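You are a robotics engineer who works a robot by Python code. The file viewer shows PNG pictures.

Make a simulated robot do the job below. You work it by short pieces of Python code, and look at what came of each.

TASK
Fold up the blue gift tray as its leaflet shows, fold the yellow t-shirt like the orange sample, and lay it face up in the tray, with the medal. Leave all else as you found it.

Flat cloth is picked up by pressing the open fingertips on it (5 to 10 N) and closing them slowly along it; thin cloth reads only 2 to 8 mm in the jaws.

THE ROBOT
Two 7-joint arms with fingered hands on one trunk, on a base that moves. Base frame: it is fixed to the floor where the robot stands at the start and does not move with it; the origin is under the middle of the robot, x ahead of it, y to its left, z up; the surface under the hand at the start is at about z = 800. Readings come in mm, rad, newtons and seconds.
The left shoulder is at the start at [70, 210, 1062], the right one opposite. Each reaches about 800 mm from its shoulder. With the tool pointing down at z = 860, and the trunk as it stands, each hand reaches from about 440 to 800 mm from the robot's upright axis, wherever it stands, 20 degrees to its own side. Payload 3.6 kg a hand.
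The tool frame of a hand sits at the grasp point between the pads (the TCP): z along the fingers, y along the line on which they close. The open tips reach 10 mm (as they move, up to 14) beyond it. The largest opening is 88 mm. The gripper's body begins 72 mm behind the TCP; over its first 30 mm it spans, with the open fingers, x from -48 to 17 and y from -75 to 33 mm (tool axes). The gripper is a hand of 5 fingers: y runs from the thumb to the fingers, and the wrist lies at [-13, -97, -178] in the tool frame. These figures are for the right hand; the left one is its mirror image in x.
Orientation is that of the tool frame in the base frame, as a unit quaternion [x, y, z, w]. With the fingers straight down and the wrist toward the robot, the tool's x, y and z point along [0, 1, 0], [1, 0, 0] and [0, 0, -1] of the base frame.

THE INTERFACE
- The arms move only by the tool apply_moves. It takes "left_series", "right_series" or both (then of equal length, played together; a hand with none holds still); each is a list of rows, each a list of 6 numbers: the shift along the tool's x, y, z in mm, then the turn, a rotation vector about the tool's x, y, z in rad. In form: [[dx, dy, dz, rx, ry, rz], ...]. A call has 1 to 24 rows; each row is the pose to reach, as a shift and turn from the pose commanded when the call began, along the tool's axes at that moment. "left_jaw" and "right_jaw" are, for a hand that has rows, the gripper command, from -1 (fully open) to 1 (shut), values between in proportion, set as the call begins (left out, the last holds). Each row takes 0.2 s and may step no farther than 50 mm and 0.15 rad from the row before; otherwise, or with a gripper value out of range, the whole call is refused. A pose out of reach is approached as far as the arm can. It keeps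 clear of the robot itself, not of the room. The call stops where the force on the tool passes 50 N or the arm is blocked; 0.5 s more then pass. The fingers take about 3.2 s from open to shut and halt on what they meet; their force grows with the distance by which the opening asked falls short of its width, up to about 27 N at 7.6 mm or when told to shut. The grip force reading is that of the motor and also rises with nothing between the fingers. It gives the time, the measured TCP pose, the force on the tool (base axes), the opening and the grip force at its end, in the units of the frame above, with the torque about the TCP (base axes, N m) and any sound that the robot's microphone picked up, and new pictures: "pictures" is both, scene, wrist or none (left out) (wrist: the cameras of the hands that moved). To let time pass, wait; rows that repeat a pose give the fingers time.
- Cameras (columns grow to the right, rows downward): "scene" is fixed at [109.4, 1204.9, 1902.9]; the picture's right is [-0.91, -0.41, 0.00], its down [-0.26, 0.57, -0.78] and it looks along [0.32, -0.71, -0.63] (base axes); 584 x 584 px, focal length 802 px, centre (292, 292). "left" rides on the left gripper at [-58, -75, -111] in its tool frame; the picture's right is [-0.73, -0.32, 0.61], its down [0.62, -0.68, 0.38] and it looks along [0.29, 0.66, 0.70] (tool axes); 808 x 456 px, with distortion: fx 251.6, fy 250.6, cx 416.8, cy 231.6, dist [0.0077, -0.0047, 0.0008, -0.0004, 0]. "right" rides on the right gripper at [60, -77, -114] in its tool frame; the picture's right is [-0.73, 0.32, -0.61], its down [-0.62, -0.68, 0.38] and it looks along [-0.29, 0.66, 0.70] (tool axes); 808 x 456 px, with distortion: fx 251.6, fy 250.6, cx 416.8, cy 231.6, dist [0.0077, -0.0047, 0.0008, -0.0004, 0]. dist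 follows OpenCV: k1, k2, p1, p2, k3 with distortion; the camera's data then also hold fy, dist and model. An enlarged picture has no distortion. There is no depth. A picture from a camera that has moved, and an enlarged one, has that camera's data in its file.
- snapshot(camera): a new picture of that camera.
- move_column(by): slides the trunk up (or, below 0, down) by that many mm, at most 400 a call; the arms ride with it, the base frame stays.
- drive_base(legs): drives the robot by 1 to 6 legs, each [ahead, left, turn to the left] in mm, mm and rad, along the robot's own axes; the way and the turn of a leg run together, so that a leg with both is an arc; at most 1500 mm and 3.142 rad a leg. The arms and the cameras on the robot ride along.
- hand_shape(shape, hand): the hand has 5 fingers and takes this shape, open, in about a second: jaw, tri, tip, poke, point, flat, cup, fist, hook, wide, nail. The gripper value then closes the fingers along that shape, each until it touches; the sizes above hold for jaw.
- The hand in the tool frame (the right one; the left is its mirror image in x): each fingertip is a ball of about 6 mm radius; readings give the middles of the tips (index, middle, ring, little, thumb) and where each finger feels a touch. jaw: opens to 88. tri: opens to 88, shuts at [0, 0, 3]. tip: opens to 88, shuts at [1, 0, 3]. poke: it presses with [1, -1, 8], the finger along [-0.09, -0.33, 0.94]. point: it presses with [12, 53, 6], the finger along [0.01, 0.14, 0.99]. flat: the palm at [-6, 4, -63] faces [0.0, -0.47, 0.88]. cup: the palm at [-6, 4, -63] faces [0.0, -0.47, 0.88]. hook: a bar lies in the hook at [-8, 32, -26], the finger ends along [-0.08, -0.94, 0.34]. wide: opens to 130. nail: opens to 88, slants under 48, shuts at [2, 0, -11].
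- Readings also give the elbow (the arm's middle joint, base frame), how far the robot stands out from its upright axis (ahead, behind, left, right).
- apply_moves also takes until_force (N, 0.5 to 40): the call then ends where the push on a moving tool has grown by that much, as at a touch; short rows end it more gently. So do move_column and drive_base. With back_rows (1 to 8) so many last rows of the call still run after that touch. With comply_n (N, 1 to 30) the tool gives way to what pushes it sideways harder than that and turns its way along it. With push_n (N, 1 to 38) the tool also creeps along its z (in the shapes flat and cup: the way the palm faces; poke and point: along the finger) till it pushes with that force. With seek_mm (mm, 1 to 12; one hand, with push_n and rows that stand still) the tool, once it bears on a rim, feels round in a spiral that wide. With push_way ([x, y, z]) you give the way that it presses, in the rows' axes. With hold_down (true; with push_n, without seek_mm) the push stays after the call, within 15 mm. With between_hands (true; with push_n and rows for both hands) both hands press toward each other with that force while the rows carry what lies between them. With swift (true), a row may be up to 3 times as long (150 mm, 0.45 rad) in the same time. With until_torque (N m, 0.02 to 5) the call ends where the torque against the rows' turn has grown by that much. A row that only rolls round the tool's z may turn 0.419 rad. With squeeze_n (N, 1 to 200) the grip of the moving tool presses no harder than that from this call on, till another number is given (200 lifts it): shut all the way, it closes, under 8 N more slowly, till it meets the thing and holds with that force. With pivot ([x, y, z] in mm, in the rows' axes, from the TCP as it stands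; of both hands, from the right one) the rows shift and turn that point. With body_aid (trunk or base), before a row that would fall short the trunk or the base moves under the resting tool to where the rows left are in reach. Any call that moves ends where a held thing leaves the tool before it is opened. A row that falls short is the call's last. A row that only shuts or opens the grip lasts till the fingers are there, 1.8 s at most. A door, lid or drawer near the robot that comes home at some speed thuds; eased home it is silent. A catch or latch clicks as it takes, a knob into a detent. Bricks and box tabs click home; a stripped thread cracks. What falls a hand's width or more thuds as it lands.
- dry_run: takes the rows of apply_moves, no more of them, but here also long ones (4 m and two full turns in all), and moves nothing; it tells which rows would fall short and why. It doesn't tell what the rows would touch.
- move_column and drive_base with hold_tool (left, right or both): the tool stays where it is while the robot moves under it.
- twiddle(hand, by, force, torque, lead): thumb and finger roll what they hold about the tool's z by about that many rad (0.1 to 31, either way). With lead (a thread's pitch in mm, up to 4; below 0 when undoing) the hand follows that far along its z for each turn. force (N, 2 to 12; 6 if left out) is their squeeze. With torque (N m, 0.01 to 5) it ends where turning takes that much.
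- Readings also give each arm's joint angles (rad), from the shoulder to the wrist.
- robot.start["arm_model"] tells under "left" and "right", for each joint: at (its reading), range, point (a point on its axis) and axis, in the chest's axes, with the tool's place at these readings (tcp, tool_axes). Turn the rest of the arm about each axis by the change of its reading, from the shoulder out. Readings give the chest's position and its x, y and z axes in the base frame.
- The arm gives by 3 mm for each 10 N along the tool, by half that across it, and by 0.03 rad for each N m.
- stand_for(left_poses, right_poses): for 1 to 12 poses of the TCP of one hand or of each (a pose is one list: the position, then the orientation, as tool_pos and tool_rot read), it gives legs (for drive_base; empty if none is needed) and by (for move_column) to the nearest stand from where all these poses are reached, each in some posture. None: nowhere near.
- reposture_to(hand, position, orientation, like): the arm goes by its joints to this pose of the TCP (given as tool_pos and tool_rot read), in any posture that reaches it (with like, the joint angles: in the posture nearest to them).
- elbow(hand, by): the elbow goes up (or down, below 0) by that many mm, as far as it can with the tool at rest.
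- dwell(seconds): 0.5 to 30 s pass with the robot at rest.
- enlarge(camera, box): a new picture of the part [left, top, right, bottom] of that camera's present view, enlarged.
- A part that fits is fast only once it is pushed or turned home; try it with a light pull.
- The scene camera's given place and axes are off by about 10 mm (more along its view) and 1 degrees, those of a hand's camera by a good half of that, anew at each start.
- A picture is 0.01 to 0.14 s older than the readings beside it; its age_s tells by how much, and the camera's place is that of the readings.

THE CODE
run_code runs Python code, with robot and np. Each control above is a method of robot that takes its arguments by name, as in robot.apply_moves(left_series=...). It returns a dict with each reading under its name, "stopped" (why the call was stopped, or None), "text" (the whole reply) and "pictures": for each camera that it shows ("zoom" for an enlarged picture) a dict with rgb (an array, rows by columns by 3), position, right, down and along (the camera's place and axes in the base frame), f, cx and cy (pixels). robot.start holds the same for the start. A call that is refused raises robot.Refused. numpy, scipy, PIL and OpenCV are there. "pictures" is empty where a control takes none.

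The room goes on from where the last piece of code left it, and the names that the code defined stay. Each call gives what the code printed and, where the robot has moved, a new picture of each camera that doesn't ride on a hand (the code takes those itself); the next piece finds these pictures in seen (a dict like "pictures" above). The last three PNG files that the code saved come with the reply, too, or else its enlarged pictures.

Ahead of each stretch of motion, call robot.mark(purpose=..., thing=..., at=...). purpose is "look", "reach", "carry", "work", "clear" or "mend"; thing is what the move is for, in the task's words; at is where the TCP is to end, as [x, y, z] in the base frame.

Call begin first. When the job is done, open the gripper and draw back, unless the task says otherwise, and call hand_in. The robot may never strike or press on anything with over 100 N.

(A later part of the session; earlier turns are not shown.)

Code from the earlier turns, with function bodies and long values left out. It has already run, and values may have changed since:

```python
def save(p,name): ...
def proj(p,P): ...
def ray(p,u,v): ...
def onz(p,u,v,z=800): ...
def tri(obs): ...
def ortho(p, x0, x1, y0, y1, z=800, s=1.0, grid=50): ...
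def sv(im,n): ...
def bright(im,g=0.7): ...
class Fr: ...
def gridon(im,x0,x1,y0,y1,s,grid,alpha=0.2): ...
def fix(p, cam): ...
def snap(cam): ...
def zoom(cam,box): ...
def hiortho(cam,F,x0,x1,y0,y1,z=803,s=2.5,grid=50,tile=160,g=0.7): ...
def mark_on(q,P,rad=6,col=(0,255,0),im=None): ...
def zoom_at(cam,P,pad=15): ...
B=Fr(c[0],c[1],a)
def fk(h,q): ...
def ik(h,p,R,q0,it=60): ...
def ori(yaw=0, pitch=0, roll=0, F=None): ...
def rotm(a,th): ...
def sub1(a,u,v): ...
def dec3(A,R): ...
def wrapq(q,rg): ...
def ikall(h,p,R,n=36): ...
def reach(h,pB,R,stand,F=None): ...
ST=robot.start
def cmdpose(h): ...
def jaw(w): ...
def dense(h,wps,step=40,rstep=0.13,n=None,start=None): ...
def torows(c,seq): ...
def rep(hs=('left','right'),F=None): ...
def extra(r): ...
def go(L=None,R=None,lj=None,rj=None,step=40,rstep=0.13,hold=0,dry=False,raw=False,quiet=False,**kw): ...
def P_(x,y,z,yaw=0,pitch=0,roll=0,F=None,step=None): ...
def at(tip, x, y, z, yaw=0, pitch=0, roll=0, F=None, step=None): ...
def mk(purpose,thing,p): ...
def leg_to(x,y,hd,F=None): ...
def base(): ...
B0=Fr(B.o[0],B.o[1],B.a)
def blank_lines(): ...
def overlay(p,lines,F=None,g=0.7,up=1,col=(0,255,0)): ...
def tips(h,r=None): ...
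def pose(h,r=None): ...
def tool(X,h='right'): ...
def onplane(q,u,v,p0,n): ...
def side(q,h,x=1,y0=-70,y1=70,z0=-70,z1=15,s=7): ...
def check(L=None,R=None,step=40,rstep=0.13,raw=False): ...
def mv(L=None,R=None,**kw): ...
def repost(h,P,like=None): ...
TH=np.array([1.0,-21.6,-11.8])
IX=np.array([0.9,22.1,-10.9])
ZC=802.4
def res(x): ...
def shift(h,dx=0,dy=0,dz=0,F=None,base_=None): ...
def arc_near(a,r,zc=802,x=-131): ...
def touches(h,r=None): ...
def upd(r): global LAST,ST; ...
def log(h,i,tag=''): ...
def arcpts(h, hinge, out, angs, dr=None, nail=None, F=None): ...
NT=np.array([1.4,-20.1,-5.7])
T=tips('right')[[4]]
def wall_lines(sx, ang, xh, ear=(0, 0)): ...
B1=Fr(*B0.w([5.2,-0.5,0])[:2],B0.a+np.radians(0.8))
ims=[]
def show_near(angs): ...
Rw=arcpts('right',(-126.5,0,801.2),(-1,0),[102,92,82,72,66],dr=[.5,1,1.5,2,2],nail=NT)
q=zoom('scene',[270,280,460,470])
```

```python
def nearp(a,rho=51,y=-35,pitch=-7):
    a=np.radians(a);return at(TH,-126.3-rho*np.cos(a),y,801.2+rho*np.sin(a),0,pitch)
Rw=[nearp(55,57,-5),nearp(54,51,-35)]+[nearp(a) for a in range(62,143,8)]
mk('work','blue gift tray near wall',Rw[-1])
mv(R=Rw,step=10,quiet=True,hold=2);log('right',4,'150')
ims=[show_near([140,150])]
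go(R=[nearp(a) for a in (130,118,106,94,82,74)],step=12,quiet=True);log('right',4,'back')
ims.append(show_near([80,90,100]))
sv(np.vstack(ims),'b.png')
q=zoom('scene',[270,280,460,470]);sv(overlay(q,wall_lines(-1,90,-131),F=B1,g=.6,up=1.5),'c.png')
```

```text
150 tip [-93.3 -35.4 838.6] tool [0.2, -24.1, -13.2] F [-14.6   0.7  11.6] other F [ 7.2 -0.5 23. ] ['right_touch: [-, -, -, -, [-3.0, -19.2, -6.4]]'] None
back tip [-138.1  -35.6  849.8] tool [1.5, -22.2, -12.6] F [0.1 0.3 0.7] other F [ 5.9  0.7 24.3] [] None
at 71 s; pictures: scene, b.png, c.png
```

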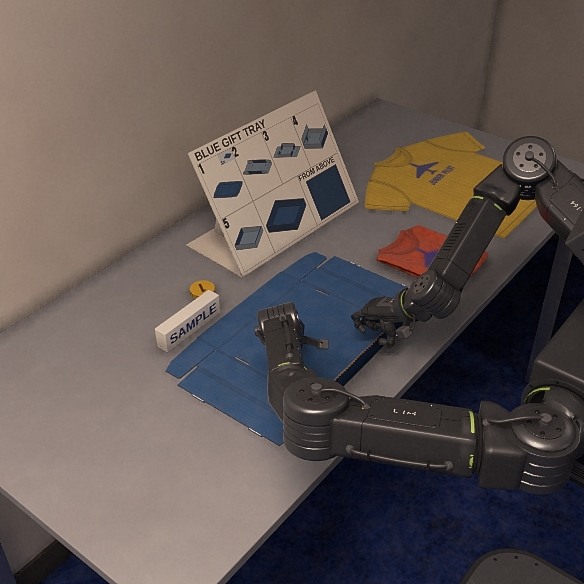

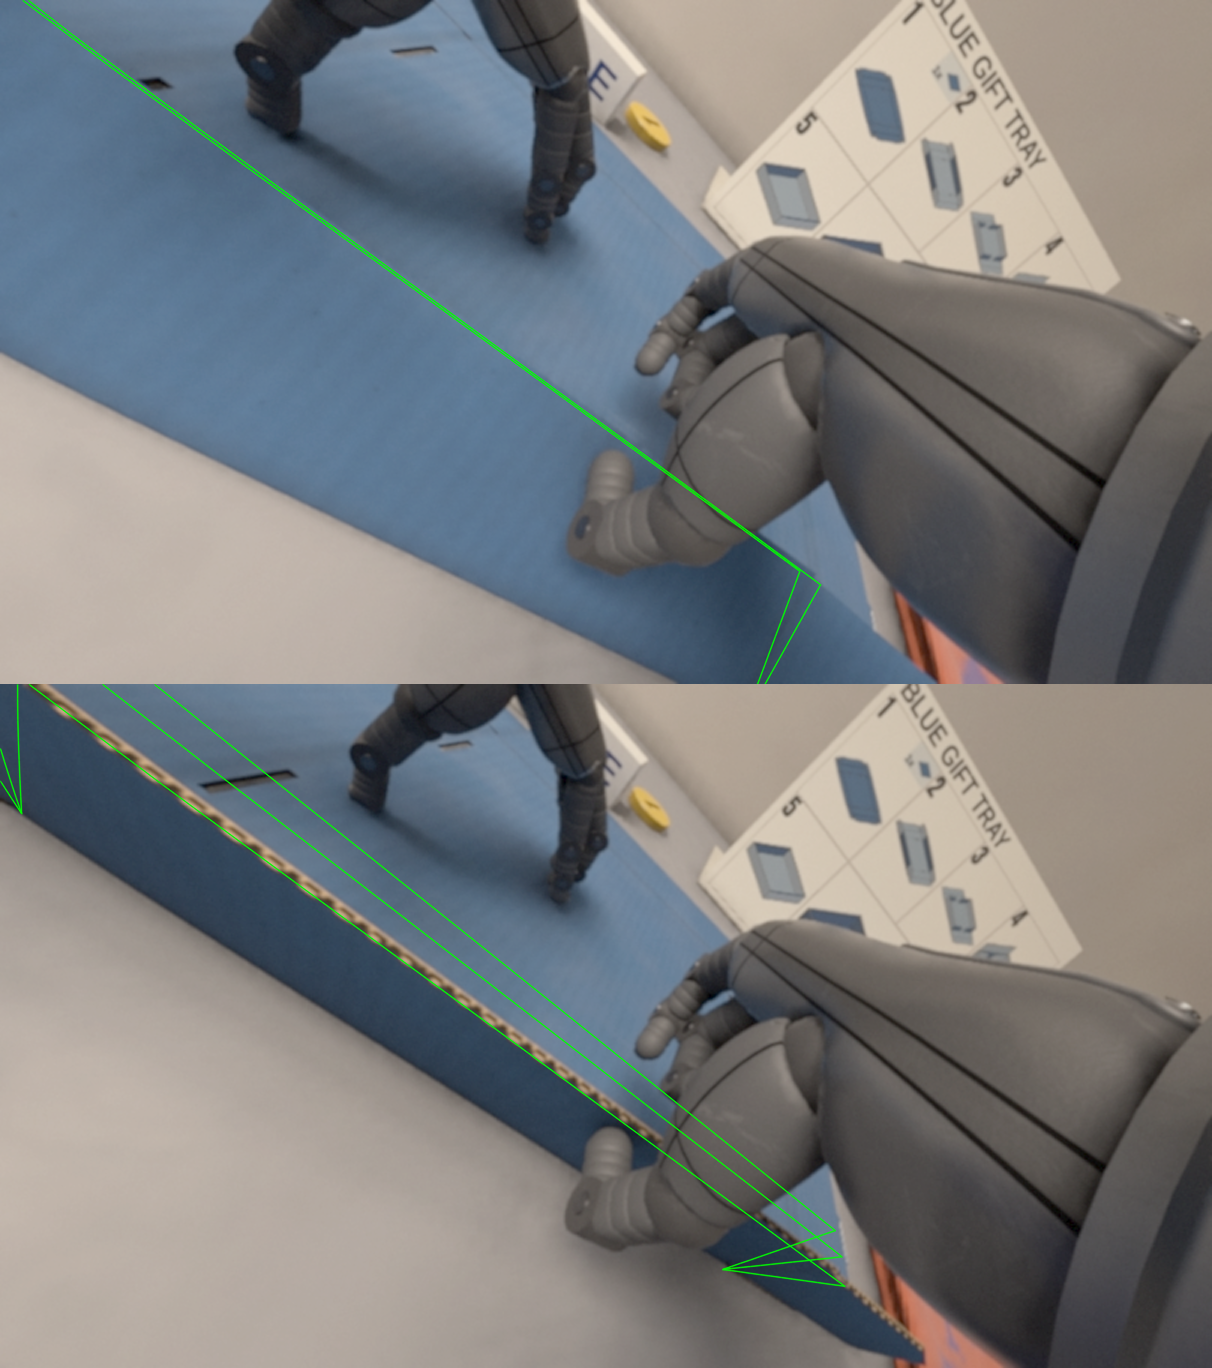

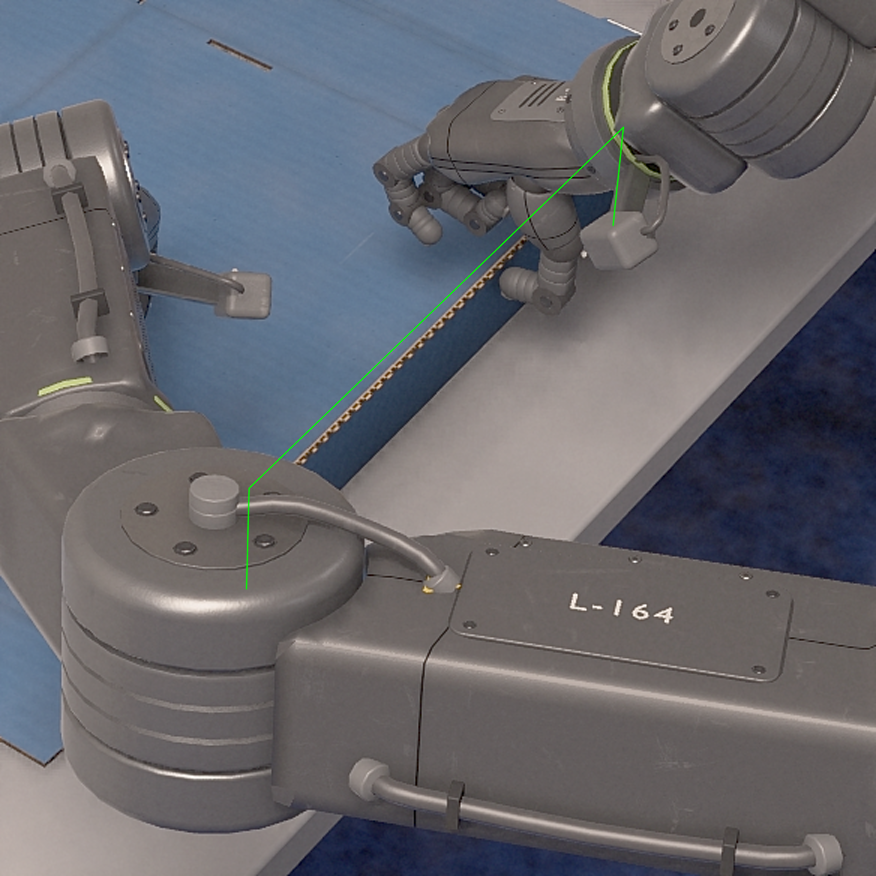

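```python
Lw=[P_(-15,72,845,-62),P_(-80,58,885,-78),P_(-160,45,890,-90)]
Rw=[at(TH,-143,-35,880,0,-6),P_(-60,-35,890,0,0),P_(50,-25,885,0,7)]
print(check(L=Lw,R=Rw))
mk('reach','blue gift tray far wall',P_(145,-25,885))
mv(L=Lw,R=Rw,step=25)
r=upd(robot.drive_base(legs=[leg_to(-520,0,0)]));extra(r);base();rep()
sv(hiortho('scene',B,-240,240,-300,300,z=ZC,s=2.5),'a.png')
sv(hiortho('right',B,-60,260,-180,300,z=ZC,s=3),'b.png')
```

```text
(True, 'every row is in reach')
  > left joints allow a turn about the tool's z of: [1.047, -3.142]
  > right joints allow a turn about the tool's z of: [0.873, -0.524]
L tcp [-160.3   46.6  887.8] y [-0.01 -1.   -0.02] z [-0.03  0.02 -1.  ] F [-0.1  0.1  0.1] w 87.7 g 0.0 q [ 1.68  0.7  -1.68  1.85  1.96 -0.96 -0.54]
R tcp [ 48.9 -24.1 884.2] y [ 0.99  0.   -0.12] z [-0.12 -0.01 -0.99] F [ 0.5 -0.3 -0.3] w 32.3 g 0.0 q [ 1.84  0.16 -2.05  1.08 -1.57  1.   -2.16]
base [-525.8    0.8] -0.1 chest z 1061.1 t 79.3
L tcp [-70.3  43.2 888.1] y [-0.   -1.   -0.02] z [-0.03  0.02 -1.  ] F [ 0.7  0.7 -0.6] w 87.7 g 0.1 q [ 1.68  0.7  -1.68  1.85  1.96 -0.96 -0.54]
R tcp [138.8 -27.1 884.7] y [ 0.99  0.01 -0.13] z [-0.13  0.   -0.99] F [-0.1 -0.4 -0.8] w 32.3 g 0.0 q [ 1.84  0.16 -2.04  1.08 -1.57  1.   -2.16]
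at 79 s; pictures: scene, a.png, b.png
```

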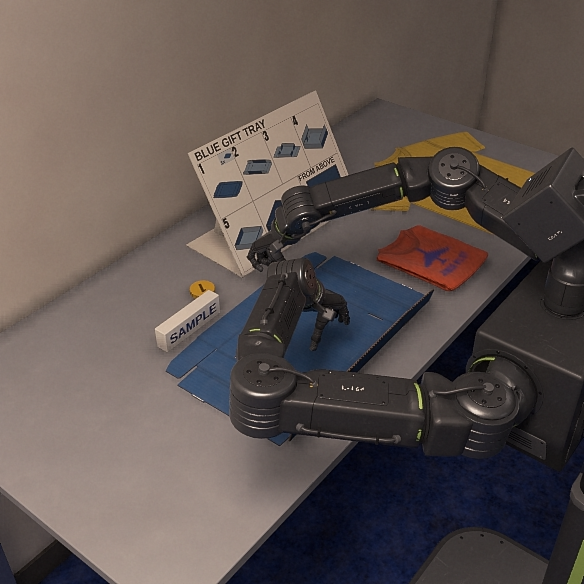

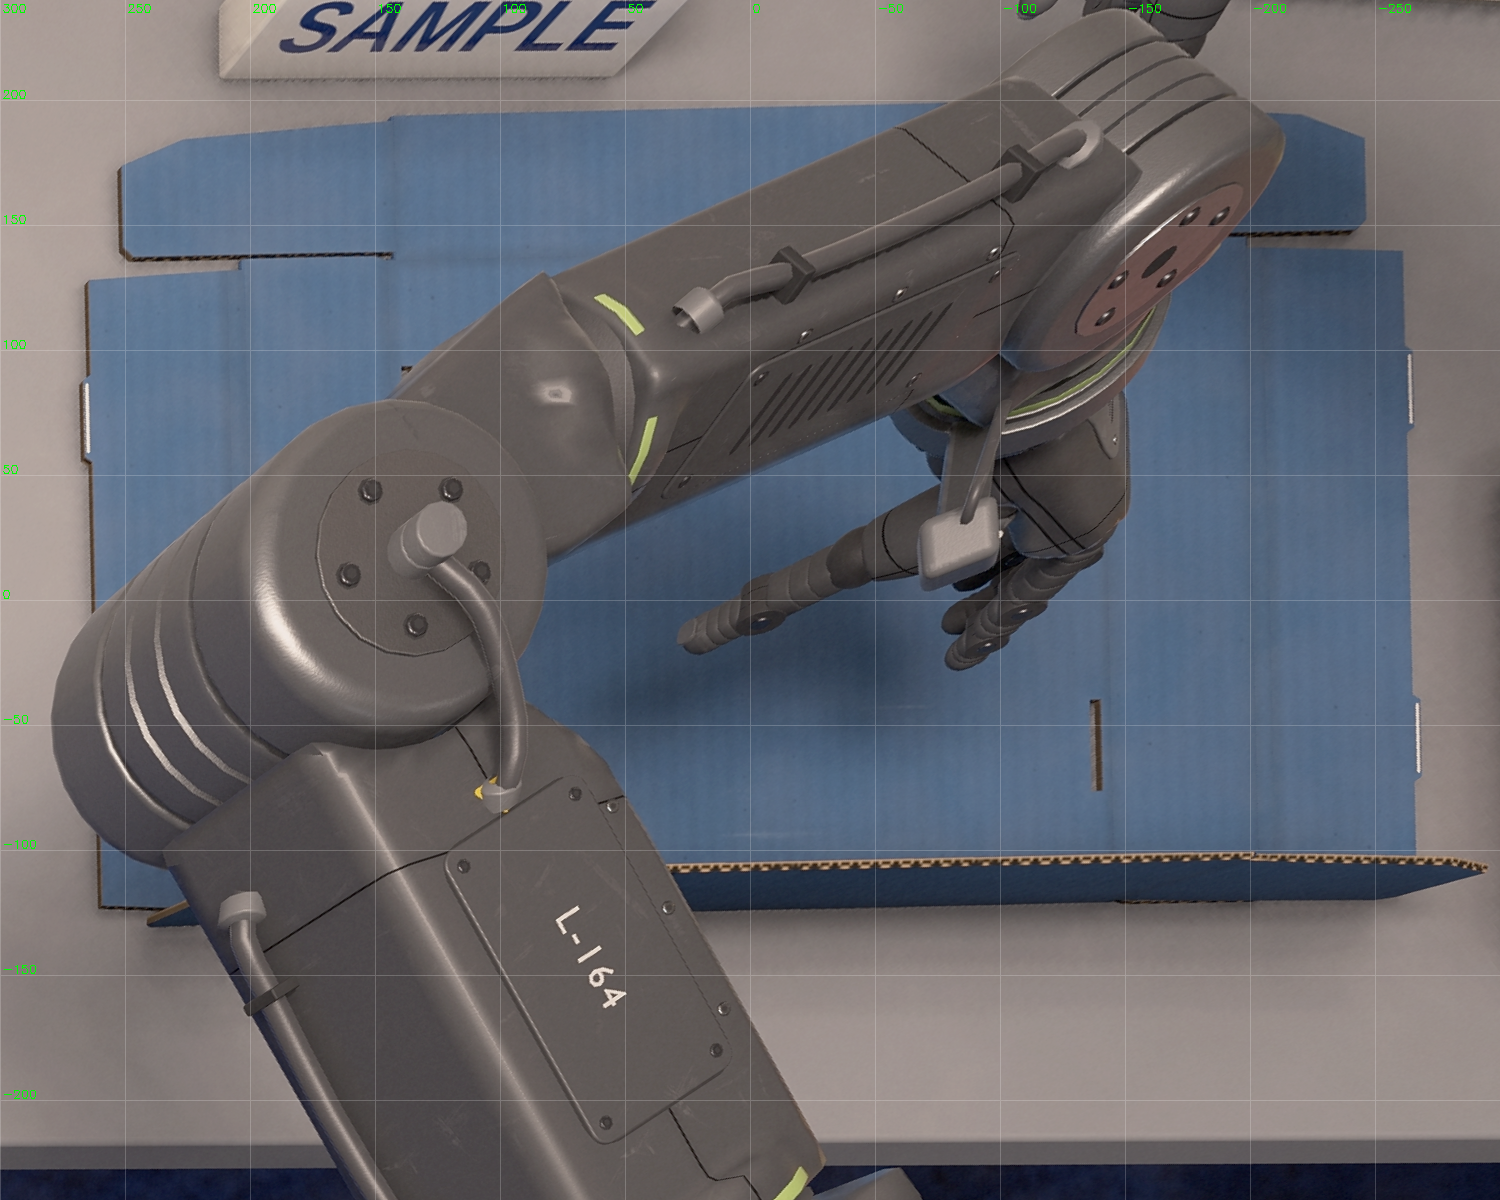

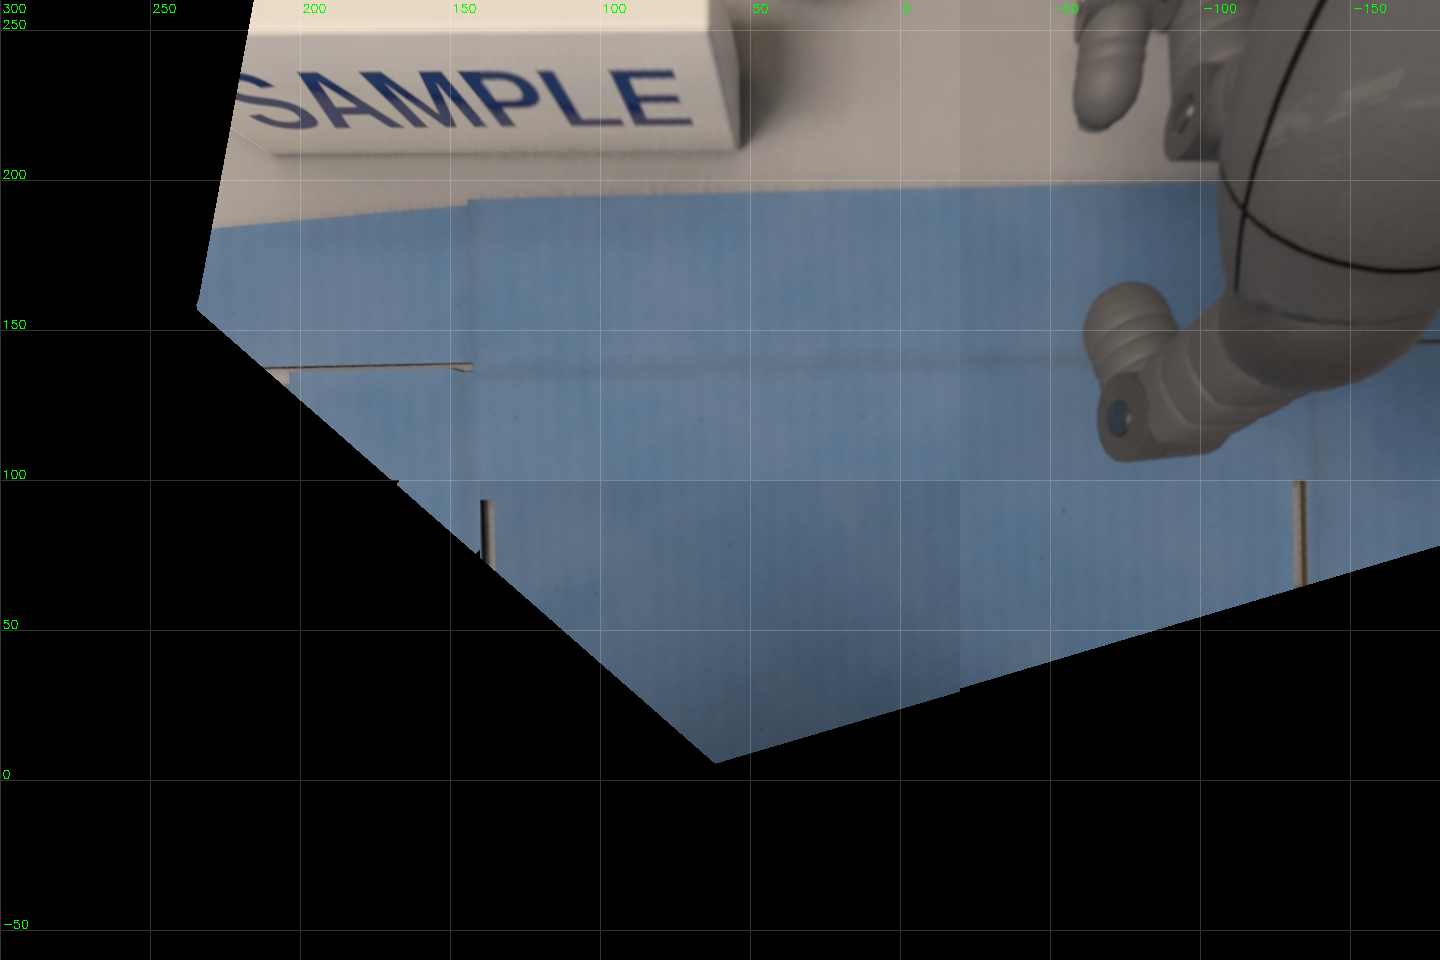

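```python
def sub(F,x,y,deg): return Fr(*F.w([x,y,0])[:2],F.a+np.radians(deg))
B=sub(B0,8.7,0.5,1.4)
Lw=[P_(-78,45,815,-90)];Rw=[at(IX,190,-18,850,0,7),at(IX,199,-18,825,0,7),at(IX,199,-18,811,0,7)]
mk('reach','blue gift tray far wall',Rw[-1])
mv(L=Lw,R=Rw,step=15,quiet=True);rep()
mk('work','blue gift tray far wall',at(IX,192,-18,806,0,7))
go(L=[cmdpose('left')]*7,raw=True,push_n=24,hold_down=True);print(B.l(tips('left')).round(1))
go(R=[shift('right',0,0,-8)],step=1.5,until_force=2.5,quiet=True);log('right',0,'table')
go(R=[shift('right',-18,0,0.5)],step=2,until_force=11,quiet=True);log('right',0,'edge')
T=tips('right')[[0]]
q=zoom_at('right',T,60);sv(bright(q['rgb'],.6),'b.png')
q=zoom_at('scene',T,20);sv(np.hstack([bright(q['rgb'],.55),mark_on(q,T)]),'c.png')
```

```text
L tcp [-77.5  45.5 815.2] y [-0. -1. -0.] z [ 0.  0. -1.] F [0.2 0.4 0.4] w 87.7 g 0.0 q [ 1.55  0.71 -1.76  1.86  1.82 -0.8  -0.55]
R tcp [177.4 -18.7 802.8] y [ 0.99  0.   -0.12] z [-0.12 -0.   -0.99] F [ 0.1 -0.1  0. ] w 32.3 g 0.0 q [ 1.51 -0.08 -1.82  0.48 -1.69  0.96 -2.49]
  > left_touch: [-, [6.7, 51.6, 9.8], -, -, [0.5, -51.2, 6.1]]
  > left joints allow a turn about the tool's z of: [1.571, -3.316]
L tcp [-77.4  45.1 810.5] y [-0.   -1.    0.04] z [ 0.01 -0.04 -1.  ] F [-0.   5.7 26.6] w 82.6 g 0.0 q [ 1.52  0.72 -1.74  1.85  1.82 -0.77 -0.58]
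[[-82.6  -4.3 810.4]
 [-69.2  -4.1 808.2]
 [-54.1  -4.4 812.5]
 [-42.2  -2.6 828.3]
 [-77.7  96.4 806.4]]
  > left_touch: [-, [7.0, 51.9, 8.3], -, -, [-3.6, -54.3, 6.0]]
  > right_touch: [[4.3, 17.9, -3.3], -, -, -, -]
  > right joints allow a turn about the tool's z of: [0.175, -0.175]
  > stopped in row 6 (right hand): the force on the tool changed by as much as was asked; the commanded pose now lies on the row's line, as far along as the tool got
STOPPED stopped in row 6 (right hand): the force on the tool changed by as much as was asked; the commanded pose now lies on the row's line, as far along as the tool got
table tip [198.7 -17.  805.7] tool [1.0, 21.3, -11.1] F [0.1 0.4 4. ] other F [ 0.9  6.8 24.6] ['right_touch: [[4.3, 17.9, -3.3], -, -, -, -]'] stopped in row 6 (right hand): the force on the tool changed by as much as was asked; the commanded pose now lies on the row's line, as far along as the tool got
  > left_touch: [-, [7.1, 52.2, 8.8], -, -, [-4.2, -52.4, 6.7]]
  > right_touch: [[-2.3, 21.8, -4.0], -, -, -, -]
  > right joints allow a turn about the tool's z of: [0.349, -0.349]
  > stopped in row 10 (right hand): the force on the tool changed by as much as was asked; the commanded pose now lies on the row's line, as far along as the tool got
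STOPPED stopped in row 10 (right hand): the force on the tool changed by as much as was asked; the commanded pose now lies on the row's line, as far along as the tool got
edge tip [190.6 -17.9 806.2] tool [1.3, 25.2, -9.3] F [10.1  0.  -1.3] other F [-2.5  5.9 23.5] ['right_touch: [[-2.3, 21.8, -4.0], -, -, -, -]'] stopped in row 10 (right hand): the force on the tool changed by as much as was asked; the commanded pose now lies on the row's line, as far along as the tool got
at 92 s; pictures: scene, b.png, c.png
```

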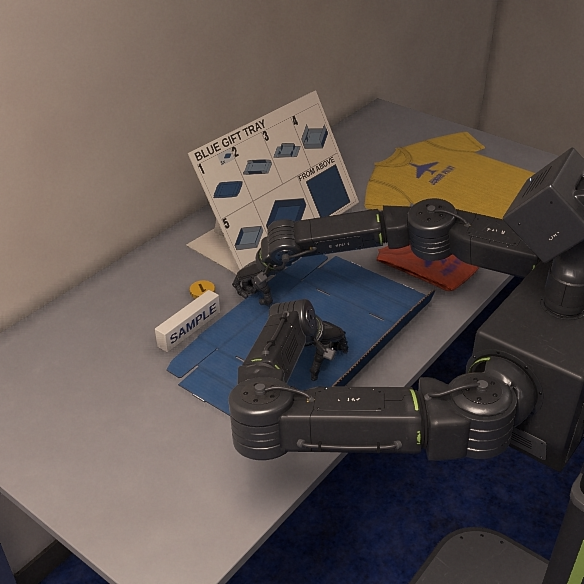

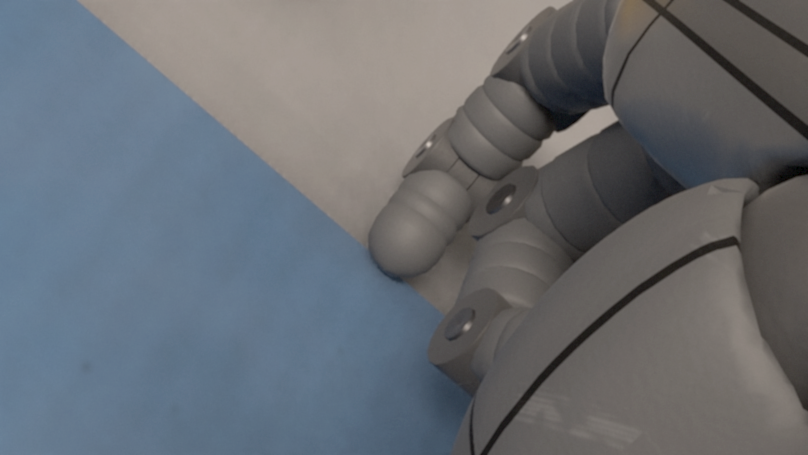

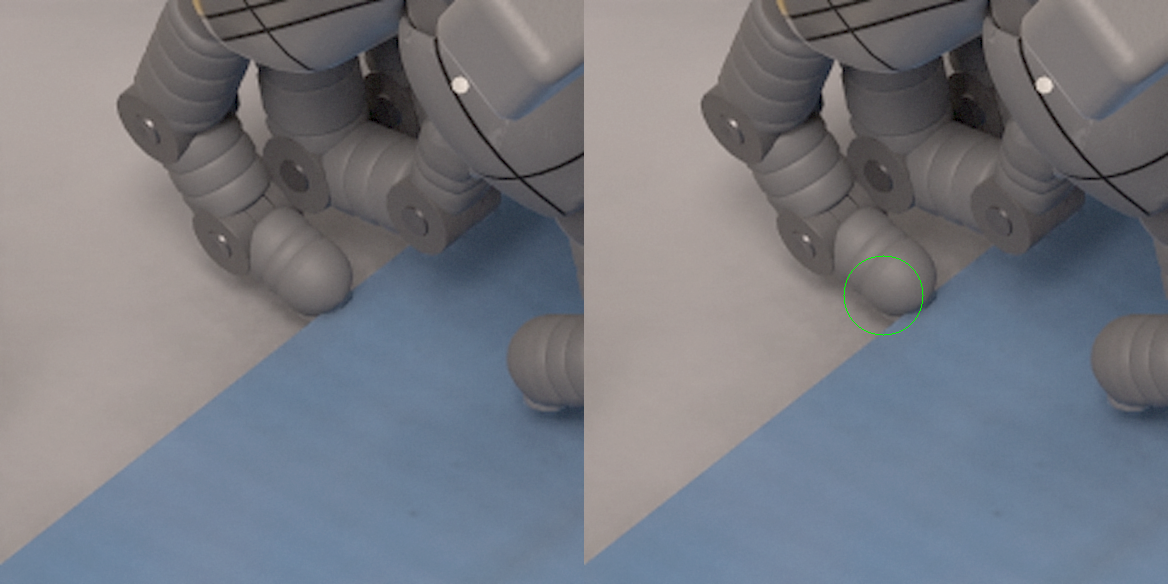

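```python
NI=np.array([1,20.1,-4.7])
Rw=arcpts('right',(130,0,801.2),(1,0),[2,5,9,13,17,21,25,30],nail=NI)
mk('work','blue gift tray far wall',Rw[-1])
mv(R=Rw[:2],step=1.8,quiet=True);log('right',0,'5')
mv(R=Rw[2:],step=4,quiet=True);log('right',0,'30')
T=tips('right')[[0]]
sv(bright(snap('right')['rgb'],.6),'b.png')
q=zoom_at('scene',T,40);sv(bright(q['rgb'],.55),'c.png')
```

```text
r 53.5 a0 1.3
5 tip [185.6 -18.4 812.1] tool [2.6, 19.9, -11.2] F [14.8 -1.8 -2.2] other F [-7.2  3.3 22.7] ['right_touch: [[-1.5, 16.0, -5.9], -, -, -, -]'] None
30 tip [179.8 -16.1 832.3] tool [0.9, 22.5, -10.2] F [ 0.7 -0.3 -0.7] other F [-4.   0.6 23.4] [] None
at 99 s; pictures: scene, b.png, c.png
```

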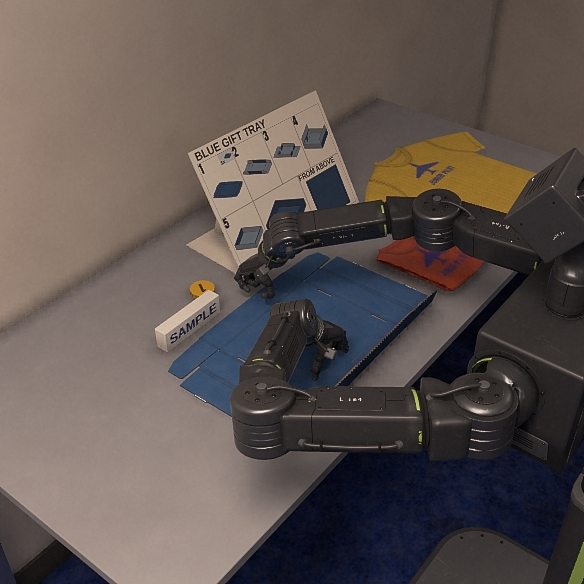

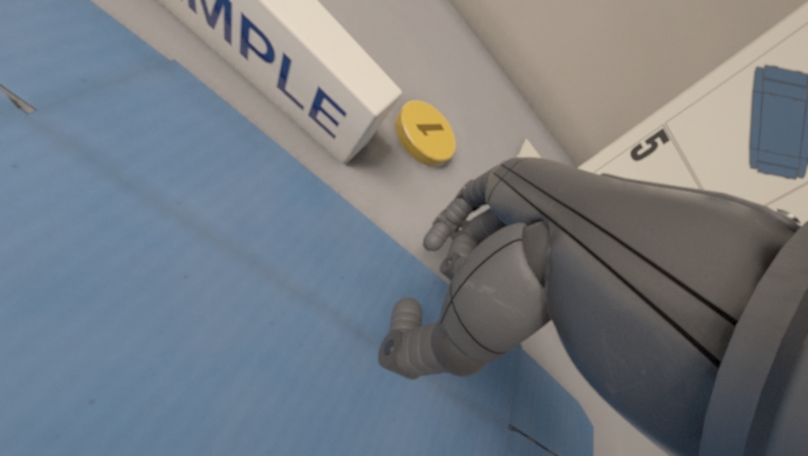

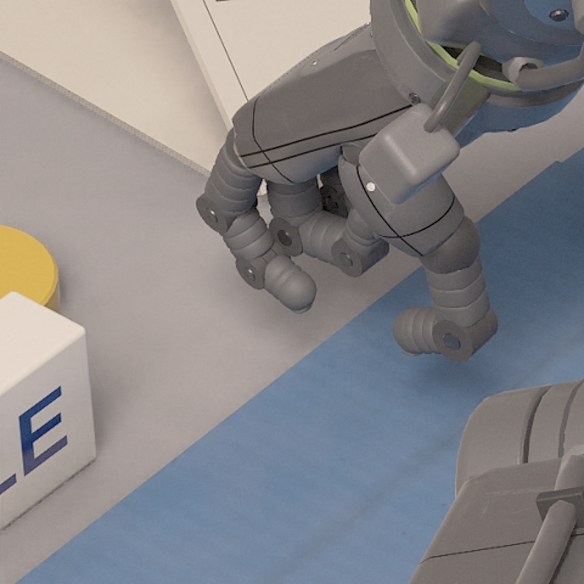

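```python
sv(hiortho('scene',B,-240,240,-300,300,z=ZC,s=2.5),'a.png')
sv(hiortho('right',B,40,260,-180,200,z=ZC,s=3.5),'b.png')
print(ST['left_fingertips'],B.l(tips('left')).round(1));rep()
```

```text
[[-5.2, 49.4, 1.9], [8.9, 50.2, 3.4], [23.4, 49.5, 0.1], [35.5, 48.3, -15.6], [-0.4, -48.8, 1.3]] [[-84.9  -6.3 810. ]
 [-70.8  -7.2 808.6]
 [-56.3  -6.5 812.1]
 [-44.4  -5.  827.8]
 [-79.5  91.8 808.2]]
L tcp [-79.4  43.1 810.7] y [-0.01 -1.    0.03] z [ 0.01 -0.03 -1.  ] F [-4.   0.6 23.4] w 79.9 g 0.1 q [ 1.52  0.71 -1.75  1.86  1.82 -0.78 -0.57]
R tcp [156.2 -17.  824.7] y [ 0.99  0.   -0.11] z [-0.11 -0.   -0.99] F [ 0.7 -0.3 -0.7] w 32.3 g 0.1 q [ 1.56  0.06 -1.76  0.79 -1.83  1.03 -2.31]
at 113 s; pictures: a.png, b.png
```

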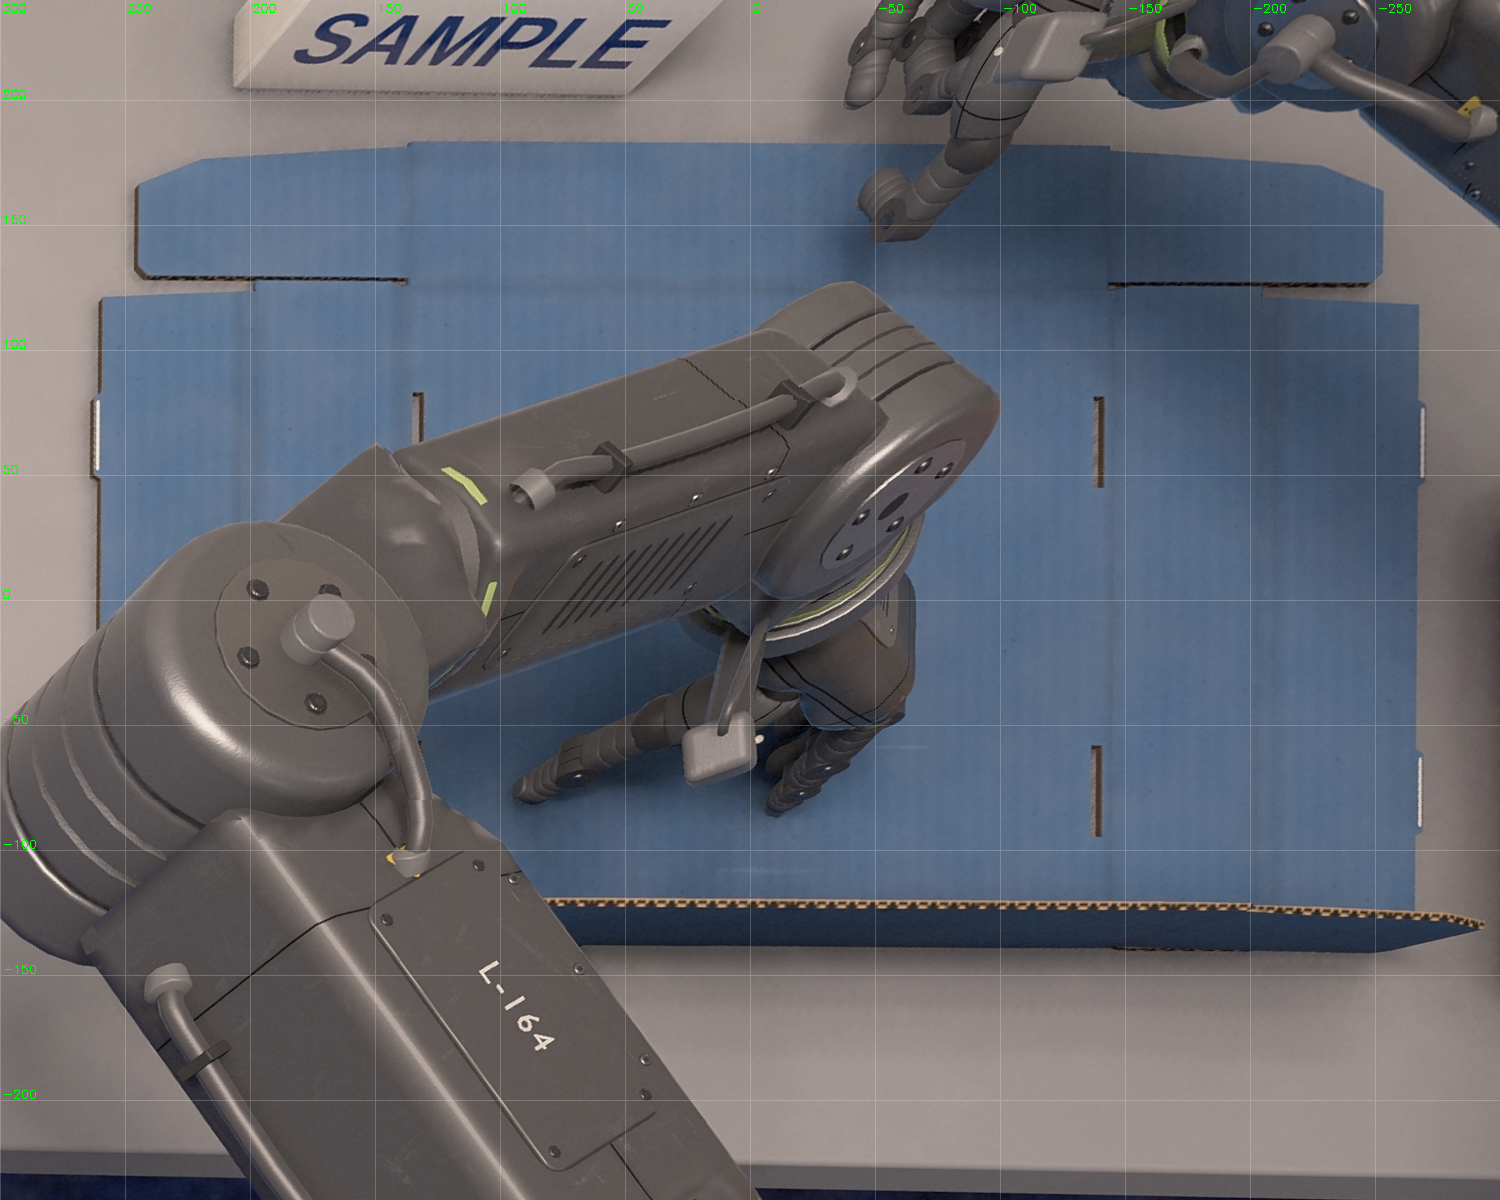

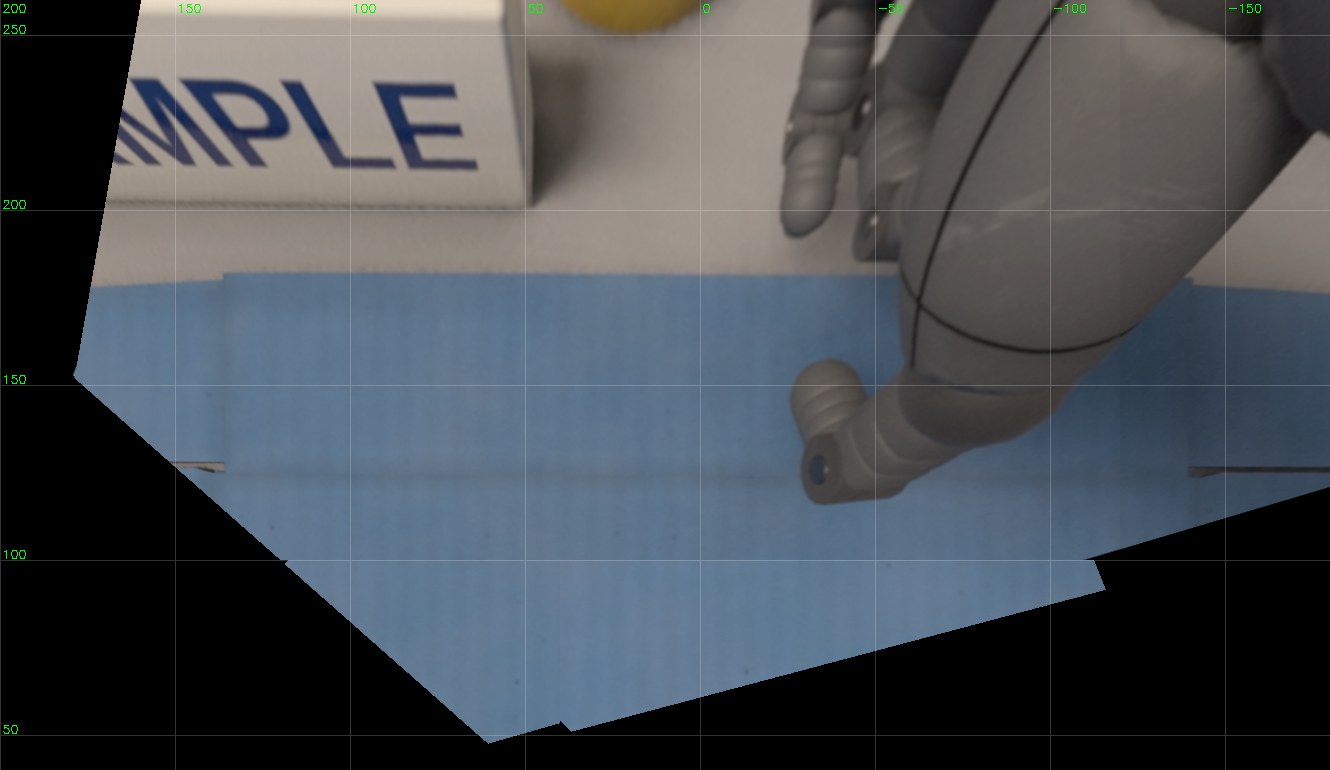

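```python
B=sub(B,-6.5,-2.6,-0.35)
mk('mend','blue gift tray far wall',at(IX,192,-12,806,0,6))
mv(R=[at(IX,197,-12,825,0,6),at(IX,197,-12,810,0,6)],step=12,quiet=True)
go(R=[shift('right',0,0,-8)],step=1.5,until_force=2.5,quiet=True);log('right',0,'table')
go(R=[shift('right',-16,0,0.4)],step=2,until_force=7,quiet=True);log('right',0,'edge')
def lift_edge(h,out,r,zs,push=12,F=None,z0=0):
    F=F or B
    c=cmdpose(h);out=np.array([*out,0.])
    seq=[(c[0]+F.R@(out*(np.sqrt(r*r-(z+z0)**2)-np.sqrt(r*r-z0*z0))+[0,0,z]),c[1]) for z in zs]
    way=c[1].inv().apply(F.R@-out)
    return go(**{h[0].upper():seq},raw=True,push_n=push,push_way=[float(v) for v in way])
mk('work','blue gift tray far wall',shift('right',-10,0,27))
r=lift_edge('right',(1,0),57.5,[0,0.5,2,4,6.5,9,12,15,18,21,24,27]);log('right',0,'lifted')
T=tips('right')[[0]]
sv(bright(snap('right')['rgb'],.6),'b.png')
q=zoom_at('scene',T,40);sv(bright(q['rgb'],.55),'c.png')
```

```text
> left_touch: [-, [7.2, 53.2, 8.7], -, -, [-3.2, -52.3, 6.3]]
  > right_touch: [[4.1, 18.8, -4.0], -, -, -, -]
  > right joints allow a turn about the tool's z of: [0.349, -0.349]
  > stopped in row 6 (right hand): the force on the tool changed by as much as was asked; the commanded pose now lies on the row's line, as far along as the tool got
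STOPPED stopped in row 6 (right hand): the force on the tool changed by as much as was asked; the commanded pose now lies on the row's line, as far along as the tool got
table tip [197.5 -12.4 806.2] tool [1.0, 22.4, -11.6] F [0.5 0.2 0.2] other F [-2.   1.1 23.6] ['right_touch: [[4.1, 18.8, -4.0], -, -, -, -]'] stopped in row 6 (right hand): the force on the tool changed by as much as was asked; the commanded pose now lies on the row's line, as far along as the tool got
  > left_touch: [-, [6.3, 52.8, 10.0], -, -, [-3.1, -52.9, 7.6]]
  > right_touch: [[-2.0, 22.5, -5.4], -, -, -, -]
  > right joints allow a turn about the tool's z of: [0.349, -0.349]
  > stopped in row 8 (right hand): the force on the tool changed by as much as was asked; the commanded pose now lies on the row's line, as far along as the tool got
STOPPED stopped in row 8 (right hand): the force on the tool changed by as much as was asked; the commanded pose now lies on the row's line, as far along as the tool got
edge tip [192.4 -11.1 805.6] tool [1.6, 25.2, -9.2] F [7.2 0.4 0.9] other F [-3.3  1.3 24.7] ['right_touch: [[-2.0, 22.5, -5.4], -, -, -, -]'] stopped in row 8 (right hand): the force on the tool changed by as much as was asked; the commanded pose now lies on the row's line, as far along as the tool got
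  > left_touch: [-, [6.7, 52.8, 8.8], -, -, [-2.5, -53.0, 5.9]]
  > right joints allow a turn about the tool's z of: [0.524, -0.524]
R tcp [156.7 -13.6 823.7] y [ 0.99  0.01 -0.1 ] z [-0.1  0.  -1. ] F [ 0.1 -0.3 -0.4] w 31.6 g 0.1 q [ 1.57  0.09 -1.78  0.87 -1.86  1.03 -2.24]
lifted tip [179.5 -12.1 831. ] tool [1.4, 22.0, -9.5] F [ 0.1 -0.3 -0.4] other F [-3.6  0.5 24.2] [] None
at 126 s; pictures: scene, b.png, c.png
```

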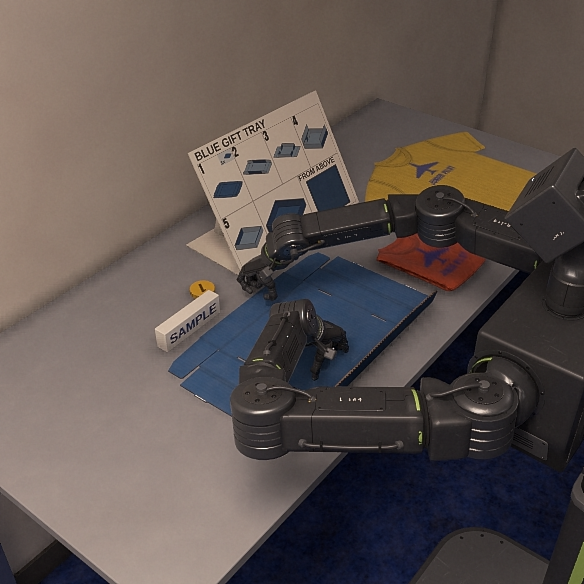

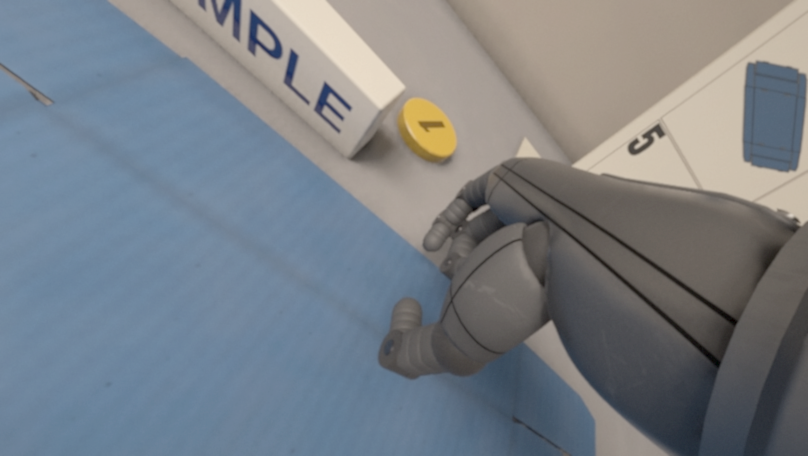

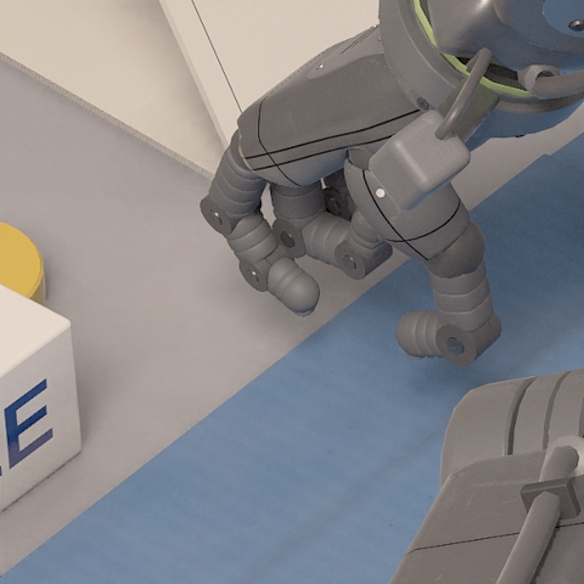

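```python
sv(hiortho('scene',B,40,240,-300,300,z=ZC,s=2.5),'a.png')
sv(hiortho('right',B,40,260,-180,200,z=ZC,s=3.5),'b.png')
sv(bright(np.hstack([zoom('scene',[160,320,240,400])['rgb'],zoom('scene',[280,230,360,310])['rgb']])),'c.png')
print(r['text'])
```

```text
time_s: 123.3
left_tool_pos: [505.0, 132.8, 810.5]
left_tool_rot: [0.992, -0.122, 0.003, 0.013]
left_ft_force: [-3.4, 1.3, 24.2]
left_still pressing with: 24
left_moment: [-0.7, 0.25, -0.33]
left_grip_width: 77.9
left_grip_force: 0.1
left_shape: jaw
left_fingertips: [[-5.2, 49.4, 1.9], [9.2, 49.6, 3.2], [23.4, 49.5, 0.1], [35.5, 48.3, -15.6], [-0.3, -48.2, -0.4]]
left_touch: [-, [6.7, 52.8, 8.8], -, -, [-2.5, -53.0, 5.9]]
left_joint angles: [1.518, 0.712, -1.745, 1.854, 1.82, -0.78, -0.579]
left_elbow: [465.0, 505.0, 1044.0]
right_tool_pos: [714.5, 21.0, 823.7]
right_tool_rot: [0.784, 0.619, -0.03, -0.04]
right_ft_force: [0.0, -0.3, -0.4]
right_moment: [0.06, 0.0, 0.02]
right_grip_width: 31.6
right_grip_force: 0.1
right_shape: nail
right_fingertips: [[1.4, 22.0, -9.5], [-7.4, -3.0, -38.8], [-21.2, -6.3, -45.9], [-30.8, -6.7, -52.4], [0.9, -23.5, -11.8]]
right_joint angles: [1.566, 0.094, -1.78, 0.874, -1.864, 1.028, -2.243]
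right_elbow: [369.0, -90.0, 1054.0]
right joints allow a turn about the tool's z of: [0.524, -0.524]
trunk travel left (down, up): [-598.0, 342.0]
robot x, y, heading: [55.8, 209.3, -0.26]
stands out: [740.0, 270.0, 460.0, 280.0]
chest position: [57.6, 210.2, 1061.7]
chest axes: [[0.9675, -0.253, -0.0002], [0.253, 0.9675, -0.0004], [0.0003, 0.0003, 1.0]]
at 139 s; pictures: a.png, b.png, c.png
```

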